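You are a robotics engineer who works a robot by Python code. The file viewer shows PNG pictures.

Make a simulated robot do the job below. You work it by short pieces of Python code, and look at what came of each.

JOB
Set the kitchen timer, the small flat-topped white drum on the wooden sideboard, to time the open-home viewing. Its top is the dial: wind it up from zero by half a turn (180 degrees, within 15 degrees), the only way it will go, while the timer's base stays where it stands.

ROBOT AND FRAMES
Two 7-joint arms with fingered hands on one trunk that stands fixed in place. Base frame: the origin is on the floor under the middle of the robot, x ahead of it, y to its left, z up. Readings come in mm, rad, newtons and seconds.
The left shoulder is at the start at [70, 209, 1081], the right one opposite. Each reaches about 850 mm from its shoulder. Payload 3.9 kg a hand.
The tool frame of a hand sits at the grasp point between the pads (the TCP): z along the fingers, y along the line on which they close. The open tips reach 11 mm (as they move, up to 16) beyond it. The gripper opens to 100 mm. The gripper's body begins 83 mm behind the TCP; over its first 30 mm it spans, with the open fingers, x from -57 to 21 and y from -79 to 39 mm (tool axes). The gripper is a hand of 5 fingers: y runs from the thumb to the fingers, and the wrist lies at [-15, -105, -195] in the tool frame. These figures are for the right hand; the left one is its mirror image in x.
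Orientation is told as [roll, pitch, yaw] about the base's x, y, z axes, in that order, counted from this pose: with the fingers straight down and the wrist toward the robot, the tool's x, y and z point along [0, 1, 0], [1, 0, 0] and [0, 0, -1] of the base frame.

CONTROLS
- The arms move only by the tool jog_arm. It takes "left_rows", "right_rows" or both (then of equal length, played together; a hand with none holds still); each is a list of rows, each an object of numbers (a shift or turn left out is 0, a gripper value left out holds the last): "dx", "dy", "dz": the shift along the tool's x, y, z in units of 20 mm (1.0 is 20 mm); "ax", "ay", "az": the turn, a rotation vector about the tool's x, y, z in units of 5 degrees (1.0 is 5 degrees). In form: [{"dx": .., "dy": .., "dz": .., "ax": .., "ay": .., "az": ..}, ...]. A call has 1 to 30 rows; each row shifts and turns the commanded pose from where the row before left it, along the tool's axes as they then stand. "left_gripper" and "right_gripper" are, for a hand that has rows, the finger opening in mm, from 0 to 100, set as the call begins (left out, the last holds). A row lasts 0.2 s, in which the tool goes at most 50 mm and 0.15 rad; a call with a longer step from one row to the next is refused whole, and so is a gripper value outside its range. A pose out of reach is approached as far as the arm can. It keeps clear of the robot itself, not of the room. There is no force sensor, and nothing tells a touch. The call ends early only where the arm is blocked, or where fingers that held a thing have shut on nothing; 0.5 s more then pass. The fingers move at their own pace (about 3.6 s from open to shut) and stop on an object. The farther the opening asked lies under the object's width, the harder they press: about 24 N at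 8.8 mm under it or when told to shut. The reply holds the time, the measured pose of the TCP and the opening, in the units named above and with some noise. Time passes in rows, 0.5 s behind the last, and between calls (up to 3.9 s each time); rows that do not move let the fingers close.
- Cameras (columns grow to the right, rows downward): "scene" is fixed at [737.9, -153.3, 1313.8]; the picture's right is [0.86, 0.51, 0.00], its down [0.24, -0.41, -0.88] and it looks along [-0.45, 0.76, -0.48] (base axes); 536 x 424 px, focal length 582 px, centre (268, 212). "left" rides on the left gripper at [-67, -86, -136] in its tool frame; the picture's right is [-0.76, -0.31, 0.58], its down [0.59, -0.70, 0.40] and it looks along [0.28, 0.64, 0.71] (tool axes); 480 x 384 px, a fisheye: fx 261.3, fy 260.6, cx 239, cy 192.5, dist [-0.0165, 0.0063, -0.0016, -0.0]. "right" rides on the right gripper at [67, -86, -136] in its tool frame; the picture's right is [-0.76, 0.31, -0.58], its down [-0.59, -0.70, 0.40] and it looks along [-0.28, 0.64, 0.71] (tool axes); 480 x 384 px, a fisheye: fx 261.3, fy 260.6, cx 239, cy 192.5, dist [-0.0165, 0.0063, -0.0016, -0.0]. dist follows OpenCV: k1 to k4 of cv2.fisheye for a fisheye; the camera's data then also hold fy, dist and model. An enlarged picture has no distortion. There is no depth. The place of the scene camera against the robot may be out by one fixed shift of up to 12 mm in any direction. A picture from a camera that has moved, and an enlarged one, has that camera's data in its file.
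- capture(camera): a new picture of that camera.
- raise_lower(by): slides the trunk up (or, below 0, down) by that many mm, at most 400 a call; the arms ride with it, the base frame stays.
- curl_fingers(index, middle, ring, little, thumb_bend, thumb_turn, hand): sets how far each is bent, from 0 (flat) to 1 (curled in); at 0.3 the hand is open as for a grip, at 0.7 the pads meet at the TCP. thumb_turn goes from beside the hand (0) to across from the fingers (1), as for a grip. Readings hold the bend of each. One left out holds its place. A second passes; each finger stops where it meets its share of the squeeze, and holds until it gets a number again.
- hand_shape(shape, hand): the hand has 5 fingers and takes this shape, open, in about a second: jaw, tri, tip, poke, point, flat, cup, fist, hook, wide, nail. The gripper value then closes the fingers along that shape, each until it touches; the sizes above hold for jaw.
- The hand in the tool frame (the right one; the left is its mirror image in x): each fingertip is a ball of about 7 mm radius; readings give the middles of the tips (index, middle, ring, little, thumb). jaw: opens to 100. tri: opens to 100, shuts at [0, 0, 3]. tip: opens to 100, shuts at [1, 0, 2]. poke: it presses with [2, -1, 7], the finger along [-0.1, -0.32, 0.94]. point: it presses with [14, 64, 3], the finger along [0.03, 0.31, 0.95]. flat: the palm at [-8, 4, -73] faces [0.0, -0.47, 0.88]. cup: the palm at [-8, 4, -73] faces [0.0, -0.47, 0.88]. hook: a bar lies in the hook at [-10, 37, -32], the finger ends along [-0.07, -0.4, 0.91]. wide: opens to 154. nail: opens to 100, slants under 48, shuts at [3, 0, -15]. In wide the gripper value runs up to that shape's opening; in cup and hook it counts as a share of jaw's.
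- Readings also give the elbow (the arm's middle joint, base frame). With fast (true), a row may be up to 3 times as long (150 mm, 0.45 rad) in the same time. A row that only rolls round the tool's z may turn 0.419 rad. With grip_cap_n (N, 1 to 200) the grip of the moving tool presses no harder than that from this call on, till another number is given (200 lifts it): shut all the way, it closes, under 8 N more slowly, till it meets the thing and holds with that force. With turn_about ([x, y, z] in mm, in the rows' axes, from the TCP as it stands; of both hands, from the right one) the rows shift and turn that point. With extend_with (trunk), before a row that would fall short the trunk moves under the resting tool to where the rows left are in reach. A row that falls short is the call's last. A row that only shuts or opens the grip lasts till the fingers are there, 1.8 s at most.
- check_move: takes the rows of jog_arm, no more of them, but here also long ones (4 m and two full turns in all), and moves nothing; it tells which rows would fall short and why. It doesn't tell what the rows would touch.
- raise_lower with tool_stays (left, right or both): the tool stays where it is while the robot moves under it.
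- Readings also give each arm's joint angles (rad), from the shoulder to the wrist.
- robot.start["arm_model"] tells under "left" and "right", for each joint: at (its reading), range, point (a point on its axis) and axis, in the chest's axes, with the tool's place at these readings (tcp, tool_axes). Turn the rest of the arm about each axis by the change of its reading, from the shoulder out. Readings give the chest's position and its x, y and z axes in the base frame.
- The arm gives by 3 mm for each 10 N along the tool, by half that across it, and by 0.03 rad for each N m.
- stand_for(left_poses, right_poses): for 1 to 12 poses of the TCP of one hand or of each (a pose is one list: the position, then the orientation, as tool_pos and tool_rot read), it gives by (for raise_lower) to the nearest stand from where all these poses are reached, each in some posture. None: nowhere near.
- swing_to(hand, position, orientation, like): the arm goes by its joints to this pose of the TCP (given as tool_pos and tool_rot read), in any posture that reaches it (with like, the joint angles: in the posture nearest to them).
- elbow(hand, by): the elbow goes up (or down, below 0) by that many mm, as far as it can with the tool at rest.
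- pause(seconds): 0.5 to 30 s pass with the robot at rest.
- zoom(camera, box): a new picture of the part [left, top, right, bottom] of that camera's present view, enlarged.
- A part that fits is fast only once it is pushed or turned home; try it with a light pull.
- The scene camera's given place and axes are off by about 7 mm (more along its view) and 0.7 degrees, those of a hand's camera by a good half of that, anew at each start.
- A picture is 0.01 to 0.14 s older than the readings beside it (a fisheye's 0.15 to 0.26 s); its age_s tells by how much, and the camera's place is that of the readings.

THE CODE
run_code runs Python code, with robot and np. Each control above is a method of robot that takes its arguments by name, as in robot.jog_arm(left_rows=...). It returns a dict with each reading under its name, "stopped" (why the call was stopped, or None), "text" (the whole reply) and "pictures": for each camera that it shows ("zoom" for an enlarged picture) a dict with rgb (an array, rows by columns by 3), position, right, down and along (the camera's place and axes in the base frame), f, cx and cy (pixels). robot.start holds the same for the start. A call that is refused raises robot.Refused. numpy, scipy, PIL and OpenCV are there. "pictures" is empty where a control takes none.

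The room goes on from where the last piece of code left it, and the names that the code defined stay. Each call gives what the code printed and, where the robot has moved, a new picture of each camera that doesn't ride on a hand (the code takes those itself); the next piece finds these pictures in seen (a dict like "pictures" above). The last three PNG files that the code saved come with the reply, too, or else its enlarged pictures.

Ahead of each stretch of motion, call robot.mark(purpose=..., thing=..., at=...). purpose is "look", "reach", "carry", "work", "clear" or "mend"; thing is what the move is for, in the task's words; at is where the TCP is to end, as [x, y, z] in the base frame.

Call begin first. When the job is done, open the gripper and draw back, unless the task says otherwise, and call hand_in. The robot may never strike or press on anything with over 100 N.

Request:
begin()

```text
The code runs in /workdir/runs/start0.
clock: 0.0
left_tool_pos: [496.4, 605.1, 966.7]
left_tool_rot: [0.001, -0.001, 0.002]
left_opening: 99.7
left_shape: jaw
left_bend: [0.3, 0.3, 0.3, 0.3, 0.3, 0.98]
left_fingertips: [[-6.4, 55.2, -0.5], [10.8, 57.2, 4.3], [28.1, 58.0, -0.2], [42.9, 53.8, -21.1], [-0.5, -58.5, 2.5]]
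left_joint angles: [2.33, 0.297, -1.086, 1.335, -2.182, 1.297, 1.234]
left_elbow: [272.9, 320.1, 1252.7]
right_tool_pos: [442.2, 128.7, 1027.3]
right_tool_rot: [0.0, 0.002, 0.672]
right_opening: 99.7
right_shape: jaw
right_bend: [0.3, 0.3, 0.3, 0.3, 0.3, 0.98]
right_fingertips: [[5.9, 55.6, -0.4], [-10.6, 56.0, 4.1], [-28.4, 57.4, -0.4], [-42.9, 53.0, -20.4], [0.8, -58.0, 2.9]]
right_joint angles: [2.883, -0.016, 0.789, 1.871, -0.321, -0.536, 0.529]
right_elbow: [164.6, -184.1, 1355.6]
trunk travel left (down, up): [-723.0, 117.0]
chest position: [-0.2, 0.8, 1080.3]
chest axes: [[1.0, 0.0, 0.0], [0.0, 1.0, 0.0], [0.0, 0.0, 1.0]]
at 0 s; pictures: scene
```

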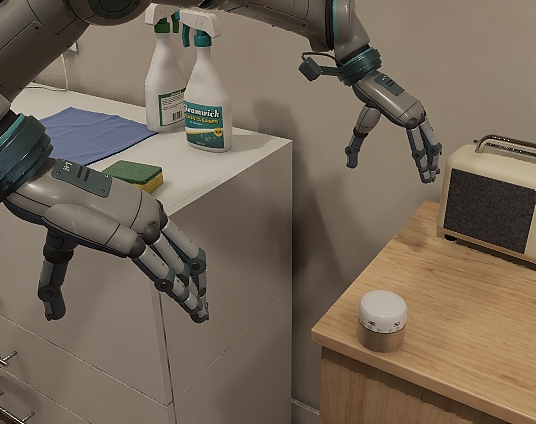

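```python
from PIL import Image
import json
print(robot.start.keys())
print(robot.start['arm_model'])
p=robot.start['pictures']['scene']
print({k:v for k,v in p.items() if k!='rgb'})
z=robot.zoom(camera='scene',box=[340,275,430,365])
print(z['text'])
zz=z['pictures']['zoom']
print({k:v for k,v in zz.items() if k!='rgb'}, zz['rgb'].shape)
Image.fromarray(zz['rgb']).save('z.png')
for c in ['left','right']:
    r=robot.capture(camera=c)
    pp=r['pictures'][c]
    print({k:v for k,v in pp.items() if k!='rgb'})
    Image.fromarray(pp['rgb']).resize((960,768)).save(c+'.png')
    globals()['cap0_'+c]=pp
```

```text
dict_keys(['stopped', 'text', 'clock', 'left_tool_pos', 'left_tool_rot', 'left_opening', 'left_shape', 'left_bend', 'left_fingertips', 'left_joint angles', 'left_elbow', 'right_tool_pos', 'right_tool_rot', 'right_opening', 'right_shape', 'right_bend', 'right_fingertips', 'right_joint angles', 'right_elbow', 'trunk travel left (down, up)', 'chest position', 'chest axes', 'pictures', 'arm_model'])
{'left': {'at': [2.33089, 0.29583, -1.08629, 1.33588, -2.18236, 1.29643, 1.2343], 'range': [[-1.15192, 2.96706], [-0.40143, 2.56563], [-2.56563, 2.56563], [0.03491, 2.51327], [-2.86234, 2.86234], [-2.86234, 2.86234], [-3.00197, 3.00197]], 'point': [[70.0, 139.5, 0.0], [70.0, 208.7, 0.0], [129.9, 233.9, 57.0], [273.7, 317.9, 174.6], [324.2, 416.5, 159.7], [391.0, 620.6, 80.0], [424.1, 620.6, 36.1]], 'axis': [[0.0, -1.0, 0.0], [-0.6889, 0.0, 0.7248], [-0.6933, -0.2916, -0.659], [-0.7081, 0.4455, 0.5478], [-0.2915, -0.8911, 0.3479], [-0.9538, -0.2856, -0.093], [-0.6022, -0.0001, 0.7983]], 'slides': [False, False, False, False, False, False, False], 'tcp': [496.3, 605.6, -114.9], 'tool_axes': [[0.0003, 1.0, 0.0003], [1.0, -0.0003, 0.0005], [0.0005, 0.0003, -1.0]]}, 'right': {'at':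 [2.88416, -0.01553, 0.78837, 1.87047, -0.32062, -0.53529, 0.52953], 'range': [[-1.15192, 2.96706], [-0.40143, 2.56563], [-2.56563, 2.56563], [0.03491, 2.51327], [-2.86234, 2.86234], [-2.86234, 2.86234], [-3.00197, 3.00197]], 'point': [[70.0, -139.5, 0.0], [70.0, -208.8, 0.0], [92.0, -207.4, 83.6], [163.5, -183.2, 273.0], [238.5, -104.0, 248.3], [369.8, 50.1, 141.3], [395.8, 70.7, 97.4]], 'axis': [[0.0, -1.0, 0.0], [0.967, 0.0, -0.2546], [0.2546, 0.0155, 0.9669], [-0.6887, 0.7049, 0.17], [0.5735, 0.673, -0.4672], [0.9739, -0.1815, -0.1366], [0.4712, 0.374, -0.7988]], 'slides': [False, False, False, False, False, False, False], 'tcp': [442.9, 127.3, -53.6], 'tool_axes': [[-0.6213, 0.7836, 0.0003], [0.7836, 0.6213, -0.0003], [-0.0004, 0.0001, -1.0]]}}
{'position': array([ 737.9, -153.3, 1313.8]), 'right': array([0.8611, 0.5085, 0.    ]), 'down': array([ 0.2435, -0.4124, -0.8778]), 'along': array([-0.4463,  0.7559, -0.479 ]), 'f': 582.5, 'cx': 268.0, 'cy': 212.0, 'age_s': 0.14}
4.71 times; it has an f, cx and cy of its own
{'position': array([ 737.9, -153.3, 1313.8]), 'right': array([0.8611, 0.5085, 0.    ]), 'down': array([ 0.2435, -0.4124, -0.8778]), 'along': array([-0.4463,  0.7559, -0.479 ]), 'f': 2744.1, 'cx': -283.2, 'cy': -296.8, 'age_s': 0.14} (424, 536, 3)
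{'position': array([ 410.5,  538.5, 1100.1]), 'right': array([-0.3062, -0.7564, -0.578 ]), 'down': array([-0.7017,  0.5897, -0.3999]), 'along': array([ 0.6433,  0.2832, -0.7113]), 'f': 261.3, 'cx': 239.0, 'cy': 192.5, 'fy': 260.6, 'dist': array([-0.0165,  0.0063, -0.0016, -0.    ]), 'model': 'fisheye', 'age_s': 0.229}
{'position': array([ 333.4,  127. , 1163.4]), 'right': array([ 0.7107, -0.4016,  0.5775]), 'down': array([-0.1838, -0.8985, -0.3986]), 'along': array([ 0.679 ,  0.1772, -0.7124]), 'f': 261.3, 'cx': 239.0, 'cy': 192.5, 'fy': 260.6, 'dist': array([-0.0165,  0.0063, -0.0016, -0.    ]), 'model': 'fisheye', 'age_s': 0.242}
at 0 s; pictures: z.png, left.png, right.png
```

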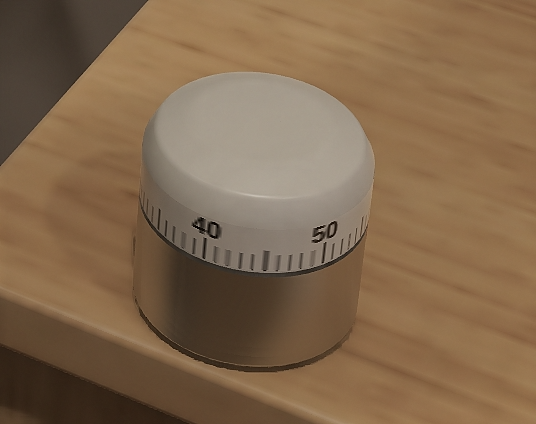

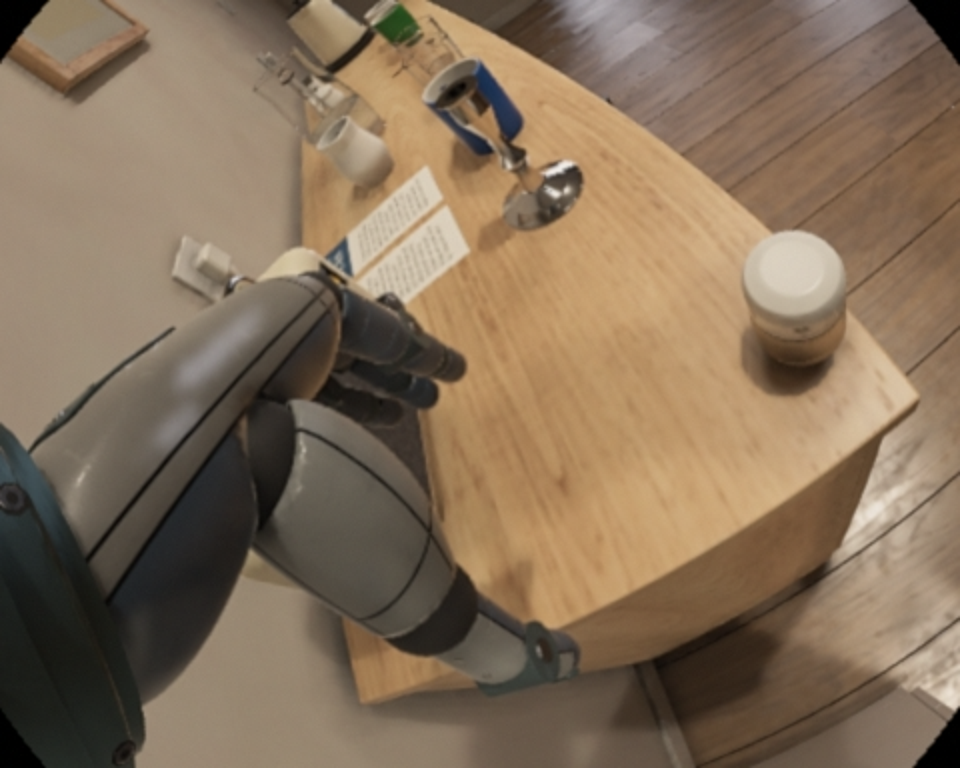

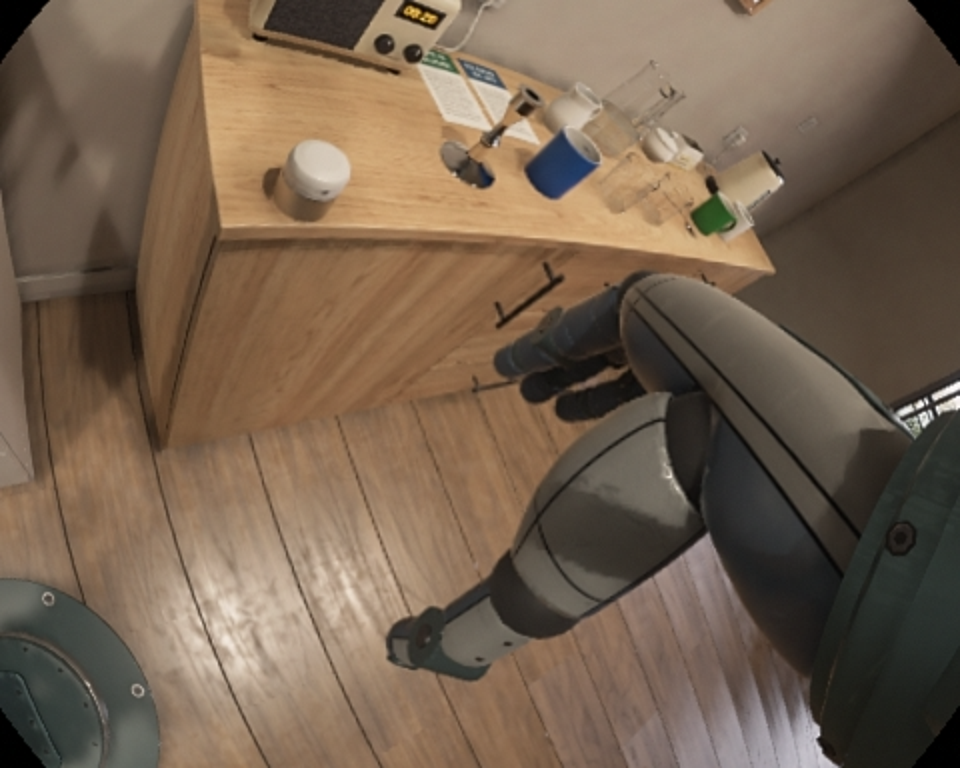

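```python
zs=zz
zl=robot.zoom(camera='left',box=[355,105,440,195])['pictures']['zoom']
zr=robot.zoom(camera='right',box=[120,55,190,125])['pictures']['zoom']
for n,q in (('zl',zl),('zr',zr)):
    print({k:v for k,v in q.items() if k!='rgb'}, q['rgb'].shape)
    Image.fromarray(q['rgb']).resize((q['rgb'].shape[1]*2,q['rgb'].shape[0]*2),Image.LANCZOS).save(n+'.png')
Image.fromarray(zs['rgb']).resize((1072,848),Image.LANCZOS).save('zs.png')
```

```text
{'position': array([ 410.5,  538.5, 1100.1]), 'right': array([-0.3062, -0.7564, -0.578 ]), 'down': array([-0.7017,  0.5897, -0.3999]), 'along': array([ 0.6433,  0.2832, -0.7113]), 'f': 857.7, 'cx': -409.7, 'cy': 428.9, 'age_s': 0.229} (480, 480, 3)
{'position': array([ 333.4,  127. , 1163.4]), 'right': array([ 0.7107, -0.4016,  0.5775]), 'down': array([-0.1838, -0.8985, -0.3986]), 'along': array([ 0.679 ,  0.1772, -0.7124]), 'f': 1292.8, 'cx': 722.4, 'cy': 827.0, 'age_s': 0.242} (480, 480, 3)
at 0 s; pictures: zl.png, zr.png, zs.png
```

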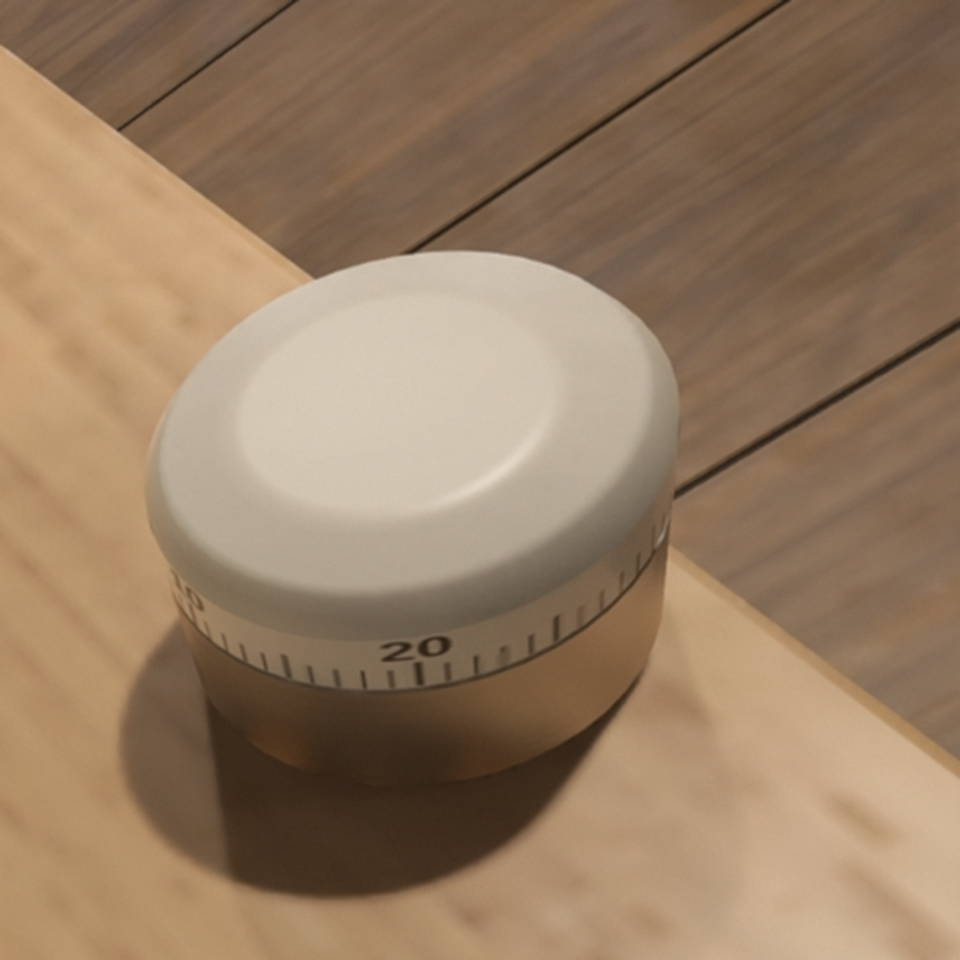

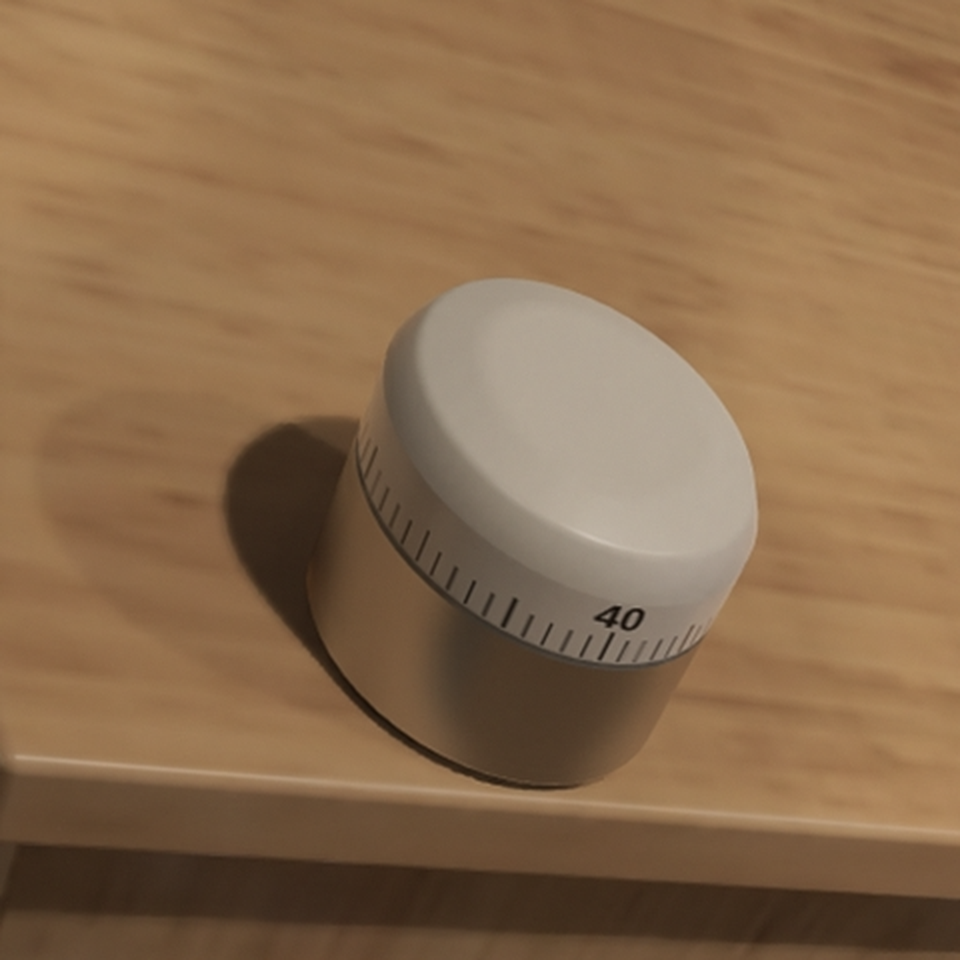

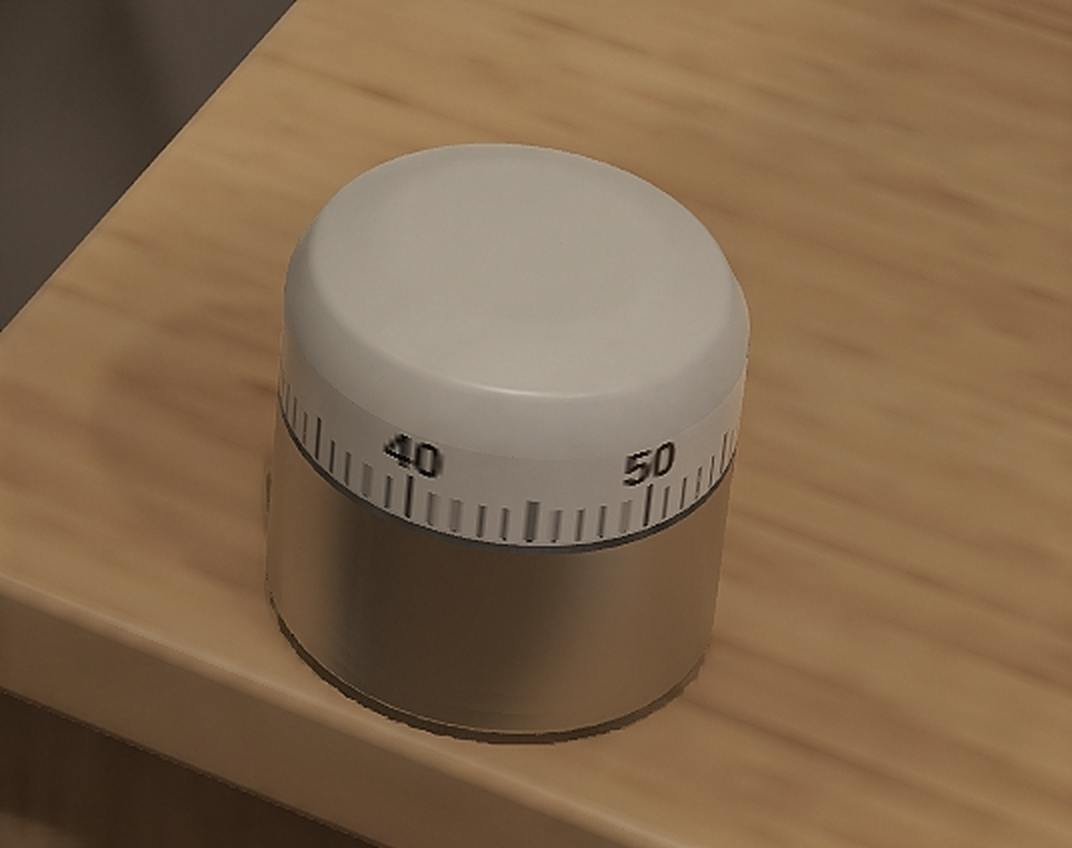

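```python
from scipy.optimize import least_squares
from scipy.spatial.transform import Rotation as Rot
import cv2
def proj(c,P):
    P=np.atleast_2d(P)-c['position']
    x=P@c['right'];y=P@c['down'];z=P@c['along']
    if c.get('model')=='fisheye':
        r=np.hypot(x,y);th=np.arctan2(r,z);k=c['dist']
        td=th*(1+k[0]*th**2+k[1]*th**4+k[2]*th**6+k[3]*th**8)
        return np.c_[c['cx']+c['f']*td*x/r,c['cy']+c['fy']*td*y/r]
    return np.c_[c['cx']+c['f']*x/z,c['cy']+c['f']*y/z]
def ray(c,u,v):
    if c.get('model')=='fisheye':
        a=(u-c['cx'])/c['f'];b=(v-c['cy'])/c['fy'];td=np.hypot(a,b);th=td;k=c['dist']
        for i in range(20): th=td/(1+k[0]*th**2+k[1]*th**4+k[2]*th**6+k[3]*th**8)
        d=np.sin(th)*(a*c['right']+b*c['down'])/td+np.cos(th)*c['along']
    else:
        d=(u-c['cx'])/c['f']*c['right']+(v-c['cy'])/c['f']*c['down']+c['along']
    return d/np.linalg.norm(d)
def tri(obs):
    A=np.zeros((3,3));b=np.zeros(3)
    for c,u,v in obs:
        d=ray(c,u,v);M=np.eye(3)-np.outer(d,d);A+=M;b+=M@c['position']
    P=np.linalg.solve(A,b)
    return P,[np.linalg.norm(np.cross(P-c['position'],ray(c,u,v))) for c,u,v in obs]
def onz(c,u,v,z):
    d=ray(c,u,v);return c['position']+d*(z-c['position'][2])/d[2]
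print('top',tri([(zl,398/2,405/2),(zr,592/2,410/2),(zs,520/2,258/2)]))
print('top lr',tri([(zl,398/2,405/2),(zr,592/2,410/2)]))
print('40',tri([(zr,603/2,660/2),(zs,409/2,518/2)]))
sc=robot.start['pictures']['scene']
print('corner',tri([(cap0_left,918/2,398/2),(cap0_right,220/2,228/2),(sc,311.5,330)]))
print('corner lr',tri([(cap0_left,918/2,398/2),(cap0_right,220/2,228/2)]))
seam={'l':[(180,612),(215,647),(290,680),(365,691),(420,687),(500,671),(558,645),(620,598),(660,552)],
'r':[(357,470),(378,520),(415,565),(465,607),(505,632),(560,656),(605,665),(650,665),(690,648)],
's':[(282,420),(316,467),(365,502),(409,523),(480,544),(535,549),(600,544),(650,530),(700,503),(730,470)]}
bot={'l':[(215,712),(260,752),(330,778),(400,786),(480,775),(560,742),(620,698)],
'r':[(312,615),(345,675),(400,728),(470,768),(540,785),(590,780)],
's':[(272,605),(310,662),(380,708),(460,732),(540,736),(620,718),(680,682)]}
cams={'l':zl,'r':zr,'s':zs}
def res(p,keys,shift=True):
    x,y,R,z0,z1=p[:5];out=[]
    for i,k in enumerate(keys):
        c=dict(cams[k])
        if shift:
            s=p[5+3*i:8+3*i];c['position']=c['position']+s
            out+=list(s/(10 if k=='s' else 4)*0.3)
        for pts,z in ((seam[k],z1),(bot[k],z0)):
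            for u,v in pts:
                P=onz(c,u/2,v/2,z);out.append(np.hypot(P[0]-x,P[1]-y)-R)
    return np.array(out)
r=least_squares(res,[570,380,30,810,840]+[0]*9,args=('lrs',))
print(r.x.round(1),np.std(r.fun))
fit0=r.x
```

```text
top (array([559.35182044, 440.75651842, 856.76146403]), [np.float64(2.2099389043373385), np.float64(4.504650968677685), np.float64(3.296561044508021)])
top lr (array([557.14965848, 441.4375409 , 860.94915516]), [np.float64(2.3839717083138177), np.float64(2.383971708313998)])
40 (array([559.30792607, 410.03044068, 833.84888923]), [np.float64(3.9552638200755466), np.float64(3.955263820075664)])
corner (array([472.48765102, 414.87911476, 792.71413522]), [np.float64(1.7537611242694697), np.float64(3.8357781244582), np.float64(3.164796044996227)])
corner lr (array([471.50676666, 415.85721641, 797.10690574]), [np.float64(1.586273580292825), np.float64(1.5862735802927383)])
[ 433.9  314.7   23.7 1069.3 1076.8  -17.7 -191.9   27.    61.5  133.6
   -6.  -273.7  364.8 -130.8] 3.4309791049417817
at 0 s; pictures: none, as the robot has not moved
```

```python
r=least_squares(res,[558,441,30,797,830]+[0]*9,args=('lrs',))
print(r.x.round(1),np.std(r.fun))
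fit0=r.x
def circ(x,y,R,z,n=120):
    a=np.linspace(0,2*np.pi,n);return np.c_[x+R*np.cos(a),y+R*np.sin(a),np.full(n,z)]
ims=[]
for i,k in enumerate('lrs'):
    c=dict(cams[k]);c['position']=c['position']+fit0[5+3*i:8+3*i]
    im=cv2.resize(c['rgb'],None,fx=2,fy=2,interpolation=cv2.INTER_CUBIC)
    x,y,R,z0,z1=fit0[:5]
    for RR,z in ((R,z0),(R,z1),(R,z1+14),(R-3,z1+24),(R-12,z1+28)):
        cv2.polylines(im,[np.int32(proj(c,circ(x,y,RR,z))*2)],False,(255,0,0),1)
    Image.fromarray(im).save('o'+k+'.png')
    cams[k+'c']=c
print('top',tri([(cams['lc'],398/2,405/2),(cams['rc'],592/2,410/2),(cams['sc'],520/2,258/2)]))
```

```text
[ 5.595e+02  4.427e+02  3.130e+01  8.030e+02  8.350e+02  3.100e+00
 -0.000e+00  3.000e-01 -2.600e+00 -2.000e+00  1.000e-01 -3.400e+00
  1.250e+01 -2.400e+00] 0.24760484517057482
top (array([558.95513851, 441.79722806, 859.33279512]), [np.float64(0.5121871563585444), np.float64(0.5264125820207131), np.float64(0.6165857168790557)])
at 0 s; pictures: ol.png, or.png, os.png
```

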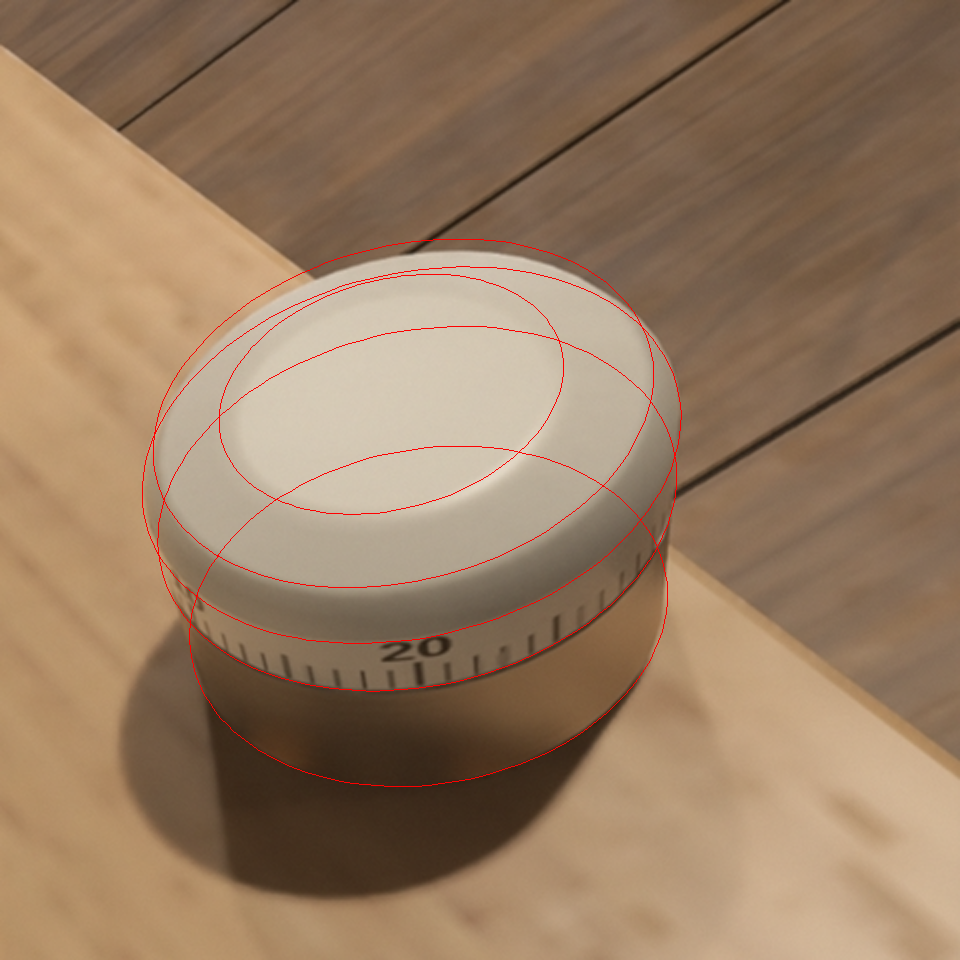

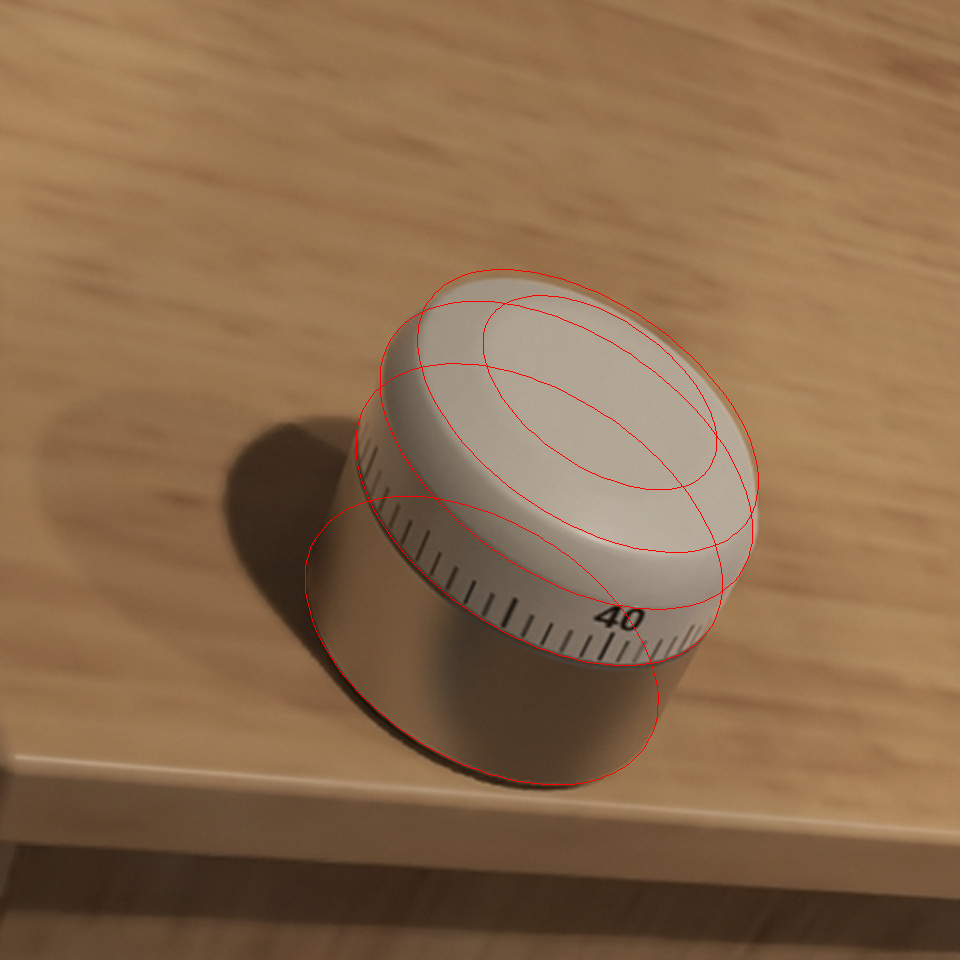

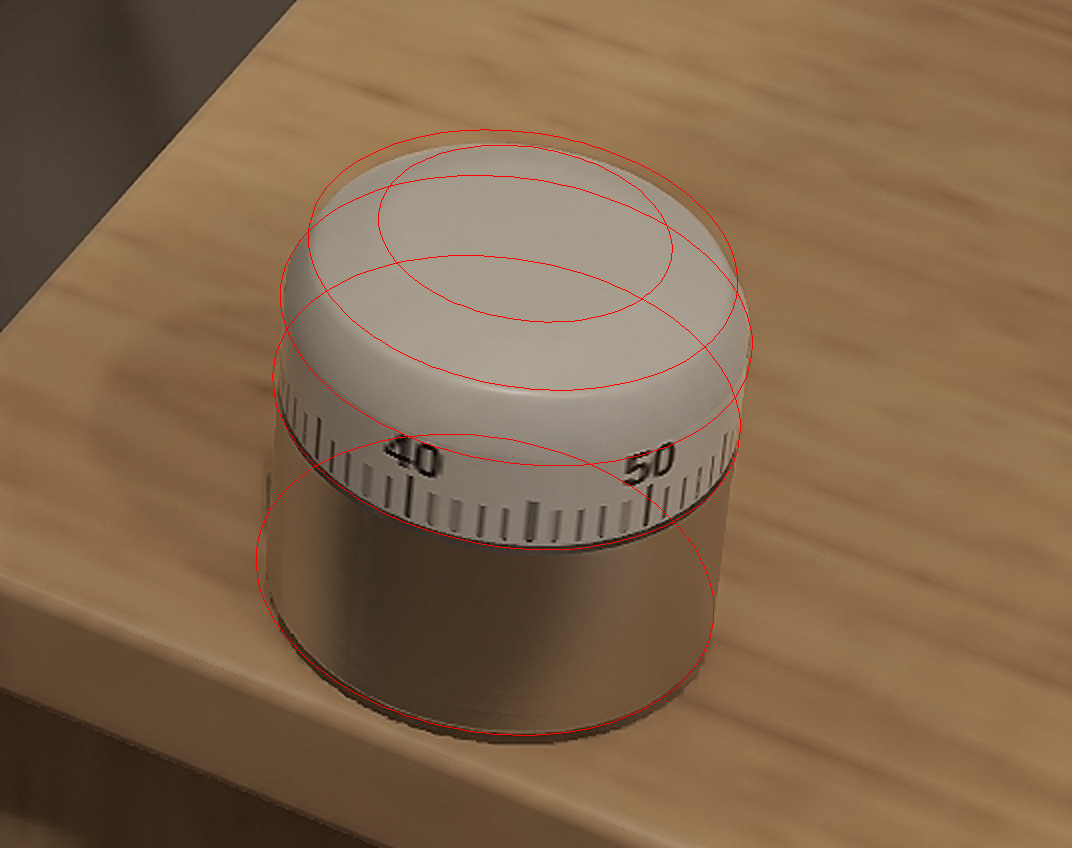

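```python
np.set_printoptions(suppress=True,precision=3)
def sh(c,i): 
    c=dict(c);c['position']=c['position']+fit0[5+3*i:8+3*i];return c
L0=sh(cap0_left,0);R0=sh(cap0_right,1);S0=sh(sc,2)
print('corner',tri([(L0,918/2,398/2),(R0,220/2,228/2),(S0,311.5,330)]))
zt=799
for n,c,pts in (('scene',S0,[(311.5,330),(512,423),(424,201),(443,238),(535,268)]),('right',R0,[(110,114),(250,117),(386,135),(98,10),(128,19),(200,36),(235,84),(275,90)]),('left',L0,[(459,199),(181,351),(300,48),(272,97)])):
    print(n,[onz(c,u,v,zt)[:2].round(0).tolist() for u,v in pts])
# top-down ortho
def ortho(c,z,x0=250,x1=1000,y0=150,y1=900):
    X,Y=np.meshgrid(np.arange(x0,x1),np.arange(y1,y0,-1))
    uv=proj(c,np.c_[X.ravel(),Y.ravel(),np.full(X.size,z)]).astype(np.float32)
    return cv2.remap(c['rgb'],uv[:,0].reshape(X.shape),uv[:,1].reshape(X.shape),cv2.INTER_LINEAR)
o=np.hstack([ortho(R0,zt),ortho(L0,zt)])
Image.fromarray(o).save('ortho.png')
# white cabinet corner
print(ray(S0,292,140), [ (z,onz(S0,292,140,z).round(0)) for z in (900,950,1000)])
print('floor',onz(R0,17,240,0),onz(R0,82,223,0))
```

```text
corner (array([472.762, 416.036, 795.52 ]), [np.float64(0.8074728318567256), np.float64(1.4808709226641223), np.float64(1.0375278038900728)])
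scene [[475.0, 413.0], [736.0, 386.0], [490.0, 856.0], [560.0, 740.0], [709.0, 723.0]]
right [[470.0, 413.0], [821.0, 400.0], [2151.0, 348.0], [485.0, 782.0], [568.0, 747.0], [797.0, 719.0], [832.0, 514.0], [1012.0, 517.0]]
left [[473.0, 417.0], [492.0, 860.0], [911.0, 393.0], [829.0, 517.0]]
[-0.437  0.821 -0.367] [(900, array([245., 778., 900.])), (950, array([304., 667., 950.])), (1000, array([ 364.,  555., 1000.]))]
floor [172.066 454.706   0.   ] [491.175 458.442   0.   ]
at 0 s; pictures: ortho.png
```

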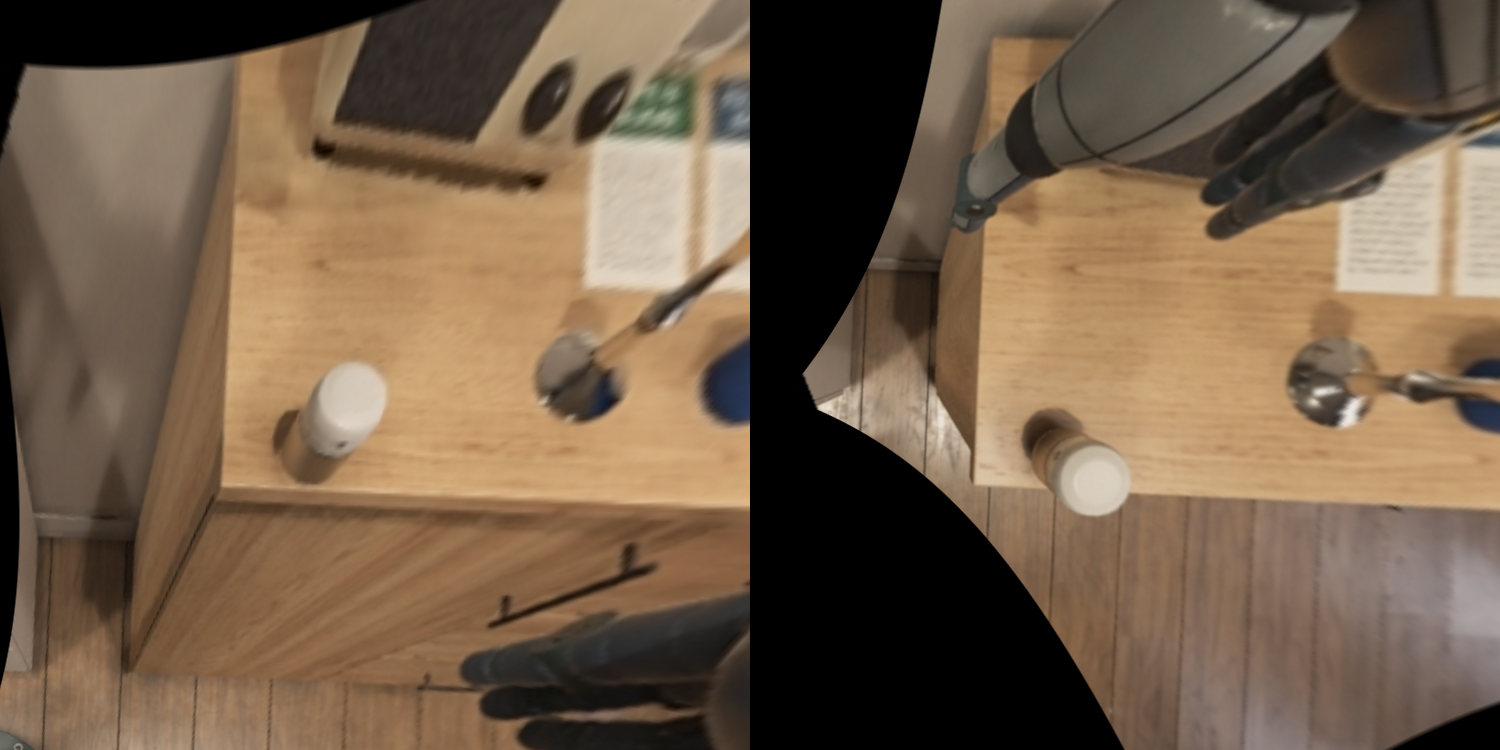

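```python
R0m=np.array([[0,1,0],[1,0,0],[0,0,-1.]]).T
def rpy2R(r): return Rot.from_euler('xyz',r).as_matrix()@R0m
def R2rpy(R): return Rot.from_matrix(R@R0m.T).as_euler('xyz')
print(rpy2R(robot.start['right_tool_rot']).T)
AM=robot.start['arm_model']
def fk(h,q,chest=np.array([0,0,1081.])):
    m=AM[h];R=np.eye(3);t=np.zeros(3);pts=[]
    for i in range(7):
        p=np.array(m['point'][i]);a=np.array(m['axis'][i]);a=a/np.linalg.norm(a)
        pts.append(R@p+t+chest)
        Ri=Rot.from_rotvec(a*(q[i]-m['at'][i])).as_matrix()
        t=t+R@(p-Ri@p);R=R@Ri
    return R@np.array(m['tcp'])+t+chest,R@np.array(m['tool_axes']).T,np.array(pts)
def ik(h,P,R,q0,cz=1081.,w=2.0):
    lo,hi=np.array(AM[h]['range']).T;lo=lo+.03;hi=hi-.03
    def f(q):
        p,Rq,_=fk(h,q,np.array([0,0,cz]))
        return np.r_[p-P,300*Rot.from_matrix(Rq@R.T).as_rotvec(),w*(q-q0)]
    r=least_squares(f,np.clip(q0,lo+1e-3,hi-1e-3),bounds=(lo,hi))
    return r.x,np.linalg.norm(r.fun[:6])
def Rside(az,pitch=0,roll=0):
    a=np.radians(az);p=np.radians(pitch)
    z=np.array([np.cos(a)*np.cos(p),np.sin(a)*np.cos(p),-np.sin(p)]);y=np.array([np.sin(a),-np.cos(a),0]);x=np.cross(y,z)
    return np.c_[x,y,z]@Rot.from_euler('z',roll,degrees=True).as_matrix()
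def Rtop(yaw): return rpy2R([0,0,np.radians(yaw)])
C=np.array([559,442.])
qr0=np.array(robot.start['right_joint angles']);ql0=np.array(robot.start['left_joint angles'])
for az in (60,70,80):
  for pitch in (0,10):
    R=Rside(az,pitch);P=np.r_[C,816]-7*R[:,2]
    s=robot.stand_for(right_poses=[list(P)+list(R2rpy(R))])
    print(az,pitch,s['text'])
    for cz in (1081,1000,930):
        q,e=ik('right',P,R,qr0,cz);print('   ',cz,q,round(e,1),fk('right',q,np.array([0,0,cz]))[2][3])
```

```text
[[-0.623  0.783  0.   ]
 [ 0.783  0.623 -0.002]
 [-0.002 -0.001 -1.   ]]
60 0 by: None
    1081 [ 0.853 -0.371  1.57   0.904 -1.073  0.996 -0.058] 76.7 [264.145 -76.493 911.499]
    1000 [ 1.01  -0.371  1.57   1.015 -0.89   1.084 -0.196] 62.6 [288.24  -76.493 862.908]
    930 [ 1.183 -0.371  1.57   1.094 -0.714  1.159 -0.283] 55.9 [308.546 -76.493 832.436]
60 10 by: None
    1081 [ 0.911 -0.371  1.57   0.948 -0.835  1.017 -0.305] 70.6 [273.632 -76.493 923.023]
    1000 [ 1.086 -0.371  1.57   1.054 -0.654  1.122 -0.422] 59.3 [298.075 -76.493 879.98 ]
    930 [ 1.275 -0.371  1.57   1.121 -0.474  1.198 -0.485] 54.5 [316.562 -76.493 854.968]
70 0 by: None
    1081 [ 0.883 -0.371  1.569  0.844 -1.08   0.79   0.095] 59.1 [269.117 -76.493 917.368]
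    1000 [ 1.037 -0.371  1.569  0.954 -0.855  0.863 -0.068] 42.5 [291.825 -76.493 868.788]
    930 [ 1.203 -0.371  1.569  1.032 -0.654  0.931 -0.175] 34.2 [310.498 -76.493 837.352]
70 10 by: None
    1081 [ 0.94  -0.371  1.569  0.888 -0.789  0.797 -0.214] 51.9 [278.191 -76.493 929.081]
    1000 [ 1.112 -0.371  1.569  0.993 -0.573  0.895 -0.355] 38.4 [301.055 -76.493 885.822]
    930 [ 1.293 -0.371  1.569  1.06  -0.379  0.968 -0.433] 32.3 [317.872 -76.493 859.413]
80 0 by: None
    1081 [ 0.918 -0.371  1.569  0.773 -1.168  0.575  0.328] 47.7 [274.653 -76.493 924.347]
    1000 [ 1.068 -0.371  1.568  0.876 -0.874  0.618  0.119] 28.5 [295.758 -76.493 875.677]
    930 [ 1.227 -0.371  1.567  0.951 -0.623  0.67  -0.028] 18.3 [312.621 -76.493 843.063]
80 10 by: None
    1081 [ 0.975 -0.371  1.569  0.815 -0.777  0.554 -0.082] 39.4 [283.233 -76.493 936.243]
    1000 [ 1.141 -0.371  1.567  0.914 -0.496  0.634 -0.272] 23.4 [304.307 -76.493 892.655]
    930 [ 1.315 -0.371  1.566  0.979 -0.269  0.701 -0.383] 15.6 [319.313 -76.493 864.684]
at 0 s; pictures: scene
```

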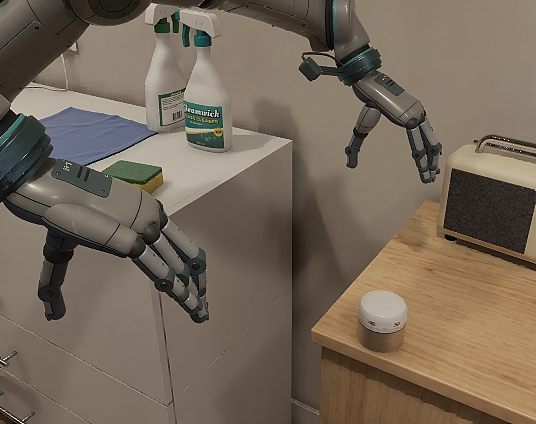

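```python
for cz in (1081,980):
    print(cz)
    for seq in (range(0,181,20),range(0,-141,-20)):
        q=ql0.copy()
        for yaw in seq:
            q,e=ik('left',np.r_[C,850],Rtop(yaw),q,cz);pts=fk('left',q,np.array([0,0,cz]))[2]
            print(yaw,q.round(2),round(e,1),pts[3].round(0),pts[5].round(0))
```

```text
1081
0 [ 2.2  -0.06 -0.8   1.7  -1.68  0.95  1.18] 0.0 [ 315.  214. 1235.] [ 454.  457. 1045.]
20 [ 2.18 -0.21 -0.82  1.78 -1.52  0.74  1.55] 0.0 [ 317.  171. 1228.] [ 455.  420. 1045.]
40 [ 2.1  -0.36 -0.88  1.79 -1.61  0.59  2.14] 0.0 [ 319.  128. 1204.] [ 469.  386. 1045.]
60 [ 2.12 -0.37 -0.82  1.75 -2.11  0.44  2.97] 8.9 [ 316.  124. 1208.] [ 487.  366. 1044.]
80 [ 2.07 -0.37 -0.89  1.82 -1.87  0.46  2.97] 74.5 [ 322.  126. 1196.] [ 460.  386. 1031.]
100 [ 2.3   0.18 -0.18  1.44 -0.49 -1.12  2.31] 0.1 [ 301.  265. 1247.] [ 562.  336. 1045.]
120 [ 2.18  0.18 -0.18  1.22 -0.2  -1.44  2.55] 0.0 [ 319.  264. 1218.] [ 599.  343. 1045.]
140 [ 2.04  0.21 -0.18  0.96  0.09 -1.77  2.86] 0.0 [ 334.  273. 1182.] [ 630.  363. 1045.]
160 [ 1.67 -0.03 -1.15  0.68  1.44 -2.21  2.97] 2.5 [ 359.  227. 1096.] [ 650.  391. 1045.]
180 [ 1.71 -0.14 -1.22  1.    1.57 -2.11  2.97] 55.1 [ 358.  197. 1110.] [ 607.  418. 1051.]
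0 [ 2.2  -0.06 -0.8   1.7  -1.68  0.95  1.18] 0.0 [ 315.  214. 1235.] [ 454.  457. 1045.]
-20 [ 2.2   0.09 -0.77  1.56 -1.93  1.15  0.93] 0.0 [ 313.  256. 1232.] [ 465.  492. 1045.]
-40 [ 2.16  0.21 -0.73  1.37 -2.21  1.37  0.71] 0.0 [ 313.  289. 1217.] [ 488.  521. 1045.]
-60 [ 2.08  0.31 -0.67  1.13 -2.49  1.61  0.5 ] 0.0 [ 315.  315. 1192.] [ 519.  541. 1045.]
-80 [ 1.96  0.39 -0.61  0.86 -2.77  1.9   0.24] 0.0 [ 320.  333. 1157.] [ 556.  548. 1045.]
-100 [ 1.71  0.38 -0.84  0.49 -2.83  2.38 -0.21] 0.1 [ 330.  336. 1097.] [ 592.  543. 1045.]
-120 [ 1.55  0.42 -1.25  0.19 -2.83  2.82 -0.75] 9.9 [ 321.  352. 1065.] [ 614.  520. 1047.]
-140 [ 1.51  0.42 -1.41  0.08 -2.83  2.83 -1.03] 27.4 [ 321.  352. 1061.] [ 630.  487. 1042.]
980
0 [ 2.34 -0.15 -0.92  1.68 -1.94  1.1   1.38] 0.0 [ 289.  189. 1169.] [ 454.  457. 1045.]
20 [ 2.27 -0.32 -1.    1.77 -1.84  0.95  1.77] 0.0 [ 295.  141. 1149.] [ 455.  420. 1045.]
40 [ 2.33 -0.37 -0.9   1.78 -2.06  0.68  2.4 ] 0.0 [ 284.  126. 1157.] [ 469.  386. 1045.]
60 [ 2.3  -0.37 -0.9   1.72 -2.37  0.67  2.97] 21.8 [ 289.  126. 1150.] [ 485.  381. 1045.]
80 [ 1.12 -0.37 -2.35  1.6  -1.97  1.87  2.95] 0.1 [328. 124. 878.] [ 526.  341. 1045.]
100 [ 1.08 -0.18 -2.54  1.45 -2.22  2.36  2.97] 25.3 [334. 174. 867.] [ 552.  347. 1059.]
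120 [ 1.18 -0.1  -2.54  1.19 -2.69  2.83  2.97] 32.4 [346. 198. 894.] [ 595.  355. 1061.]
140 [ 1.16 -0.14 -2.47  1.35 -2.83  2.83  2.97] 78.8 [343. 186. 886.] [ 564.  369. 1064.]
160 [ 1.13 -0.13 -2.4   1.49 -2.83  2.83  2.97] 156.1 [340. 191. 878.] [ 523.  406. 1064.]
180 [ 1.13 -0.13 -2.3   1.63 -2.83  2.83  2.97] 236.6 [340. 195. 875.] [ 473.  443. 1061.]
0 [ 2.34 -0.15 -0.92  1.68 -1.94  1.1   1.38] 0.0 [ 289.  189. 1169.] [ 454.  457. 1045.]
-20 [ 2.37  0.02 -0.86  1.54 -2.15  1.27  1.08] 0.0 [ 284.  237. 1173.] [ 465.  492. 1045.]
-40 [ 2.35  0.17 -0.79  1.35 -2.41  1.49  0.84] 0.0 [ 284.  278. 1162.] [ 488.  521. 1045.]
-60 [ 2.28  0.3  -0.7   1.11 -2.68  1.75  0.58] 0.0 [ 290.  311. 1139.] [ 519.  541. 1045.]
-80 [ 2.08  0.31 -0.79  0.83 -2.83  2.17  0.16] 0.1 [ 314.  317. 1093.] [ 555.  548. 1045.]
-100 [ 1.7   0.53 -1.13  0.06 -2.83  2.83 -0.3 ] 11.7 [304. 378. 999.] [ 596.  543. 1042.]
-120 [ 1.68  0.47 -1.26  0.06 -2.83  2.83 -0.62] 50.8 [313. 365. 997.] [ 615.  513. 1032.]
-140 [ 1.65  0.42 -1.45  0.06 -2.83  2.83 -0.98] 77.2 [321. 353. 997.] [ 631.  483. 1023.]
at 0 s; pictures: none, as the robot has not moved
```

```python
for az in (85,90,95,100,110,120):
  for pitch in (0,15):
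    R=Rside(az,pitch);P=np.r_[C,816]-7*R[:,2]
    s=robot.stand_for(right_poses=[list(P)+list(R2rpy(R))])
    print(az,pitch,s['text'])
    for cz in (1081,1000,930,860):
        q,e=ik('right',P,R,qr0,cz);print('   ',cz,q.round(2),round(e,1),fk('right',q,np.array([0,0,cz]))[2][5].round(0))
```

```text
85 0 by: -300.0
    1081 [ 0.94 -0.37  1.57  0.73 -1.28  0.47  0.5 ] 44.9 [420. 211. 823.]
    1000 [ 1.08 -0.37  1.57  0.83 -0.93  0.49  0.26] 24.6 [429. 227. 809.]
    930 [ 1.24 -0.37  1.57  0.9  -0.64  0.53  0.08] 13.4 [433. 237. 804.]
    860 [ 1.42 -0.37  1.56  0.95 -0.36  0.56 -0.05] 7.4 [435. 243. 802.]
85 15 by: None
    1081 [ 1.02 -0.37  1.57  0.8  -0.56  0.44 -0.25] 34.1 [426. 222. 864.]
    1000 [ 1.2  -0.37  1.57  0.89 -0.25  0.52 -0.45] 18.6 [432. 235. 856.]
    930 [ 1.37 -0.37  1.56  0.94 -0.02  0.59 -0.57] 11.3 [434. 242. 854.]
    860 [ 1.56 -0.37  1.56  0.96  0.22  0.63 -0.65] 8.8 [435. 244. 853.]
90 0 by: -300.0
    1081 [ 0.96 -0.37  1.57  0.7  -1.46  0.38  0.75] 44.2 [434. 204. 823.]
    1000 [ 1.1  -0.37  1.57  0.79 -1.07  0.37  0.48] 22.9 [444. 220. 809.]
    930 [ 1.25 -0.37  1.56  0.85 -0.71  0.38  0.23] 10.8 [450. 230. 804.]
    860 [ 1.43 -0.37  1.55  0.9  -0.37  0.4   0.06] 4.3 [452. 236. 802.]
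90 15 by: -200.0
    1081 [ 1.04 -0.37  1.57  0.76 -0.55  0.31 -0.19] 32.7 [440. 215. 864.]
    1000 [ 1.21 -0.37  1.56  0.84 -0.16  0.38 -0.47] 16.1 [448. 228. 856.]
    930 [ 1.38 -0.37  1.56  0.89  0.11  0.44 -0.61] 8.2 [451. 235. 854.]
    860 [ 1.57 -0.37  1.55  0.91  0.38  0.48 -0.73] 5.4 [452. 238. 853.]
95 0 by: None
    1081 [ 0.98 -0.37  1.57  0.66 -1.76  0.32  1.09] 45.6 [448. 197. 824.]
    1000 [ 1.12 -0.37  1.57  0.74 -1.36  0.27  0.83] 23.7 [460. 212. 810.]
    930 [ 1.27 -0.37  1.57  0.8  -0.91  0.24  0.52] 10.9 [467. 222. 804.]
    860 [ 1.44 -0.37  1.55  0.84 -0.46  0.24  0.23] 3.9 [470. 228. 802.]
95 15 by: None
    1081 [ 1.06 -0.37  1.57  0.71 -0.6   0.17 -0.08] 33.5 [454. 208. 864.]
    1000 [ 1.23 -0.37  1.56  0.79 -0.02  0.23 -0.53] 16.2 [464. 221. 856.]
    930 [ 1.4  -0.37  1.55  0.84  0.32  0.29 -0.74] 7.7 [468. 228. 854.]
    860 [ 1.58 -0.37  1.54  0.85  0.62  0.34 -0.9 ] 4.7 [469. 230. 853.]
100 0 by: None
    1081 [ 1.   -0.37  1.56  0.62 -2.14  0.31  1.49] 49.1 [460. 190. 826.]
    1000 [ 1.14 -0.37  1.56  0.7  -1.88  0.22  1.39] 26.8 [474. 204. 811.]
    930 [ 1.28 -0.37  1.56  0.75 -1.5   0.15  1.17] 13.7 [482. 214. 805.]
    860 [ 1.43 -0.37  1.58  0.78 -0.84  0.09  0.67] 6.2 [487. 220. 802.]
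100 15 by: None
    1081 [ 1.07 -0.37  1.57  0.67 -1.02  0.05  0.4 ] 36.6 [468. 200. 866.]
    1000 [ 1.25 -0.37  1.54  0.74  0.35  0.09 -0.81] 18.9 [479. 213. 857.]
    930 [ 1.41 -0.37  1.54  0.78  0.79  0.17 -1.15] 9.9 [484. 220. 854.]
    860 [ 1.57 -0.37  1.55  0.8   1.08  0.24 -1.33] 6.7 [486. 222. 853.]
110 0 by: None
    1081 [ 1.03 -0.37  1.57  0.56  0.51 -0.39 -0.81] 61.5 [484. 175. 832.]
    1000 [ 1.16 -0.37  1.57  0.62  0.46 -0.33 -0.67] 39.2 [500. 189. 816.]
    930 [ 1.3  -0.37  1.58  0.66  0.37 -0.27 -0.48] 26.0 [510. 197. 808.]
    860 [ 1.44 -0.37  1.58  0.69  0.2  -0.23 -0.21] 18.4 [515. 202. 804.]
110 15 by: None
    1081 [ 1.18 -0.37  1.39  0.61 -2.83  0.2   2.32] 49.5 [490. 185. 868.]
    1000 [ 1.26 -0.37  1.57  0.66 -0.51 -0.21  0.15] 30.7 [505. 197. 860.]
    930 [ 1.41 -0.37  1.56  0.69 -0.71 -0.24  0.5 ] 21.5 [512. 203. 855.]
    860 [ 1.56 -0.37  1.56  0.7  -0.79 -0.29  0.75] 18.1 [515. 205. 853.]
120 0 by: None
    1081 [ 1.06 -0.37  1.57  0.51  0.26 -0.55 -0.47] 79.7 [503. 164. 839.]
    1000 [ 1.19 -0.37  1.57  0.56  0.22 -0.52 -0.32] 58.1 [519. 175. 822.]
    930 [ 1.32 -0.37  1.57  0.59  0.19 -0.5  -0.18] 45.3 [530. 183. 812.]
    860 [ 1.45 -0.37  1.57  0.61  0.14 -0.48 -0.01] 37.9 [536. 187. 806.]
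120 15 by: None
    1081 [ 1.14 -0.37  1.57  0.55 -0.21 -0.43 -0.2 ] 67.0 [511. 173. 876.]
    1000 [ 1.28 -0.37  1.57  0.59 -0.29 -0.44  0.02] 49.5 [525. 183. 864.]
    930 [ 1.41 -0.37  1.57  0.61 -0.34 -0.46  0.22] 40.4 [532. 188. 857.]
    860 [ 1.56 -0.37  1.57  0.62 -0.36 -0.49  0.39] 37.0 [536. 190. 852.]
at 0 s; pictures: scene
```

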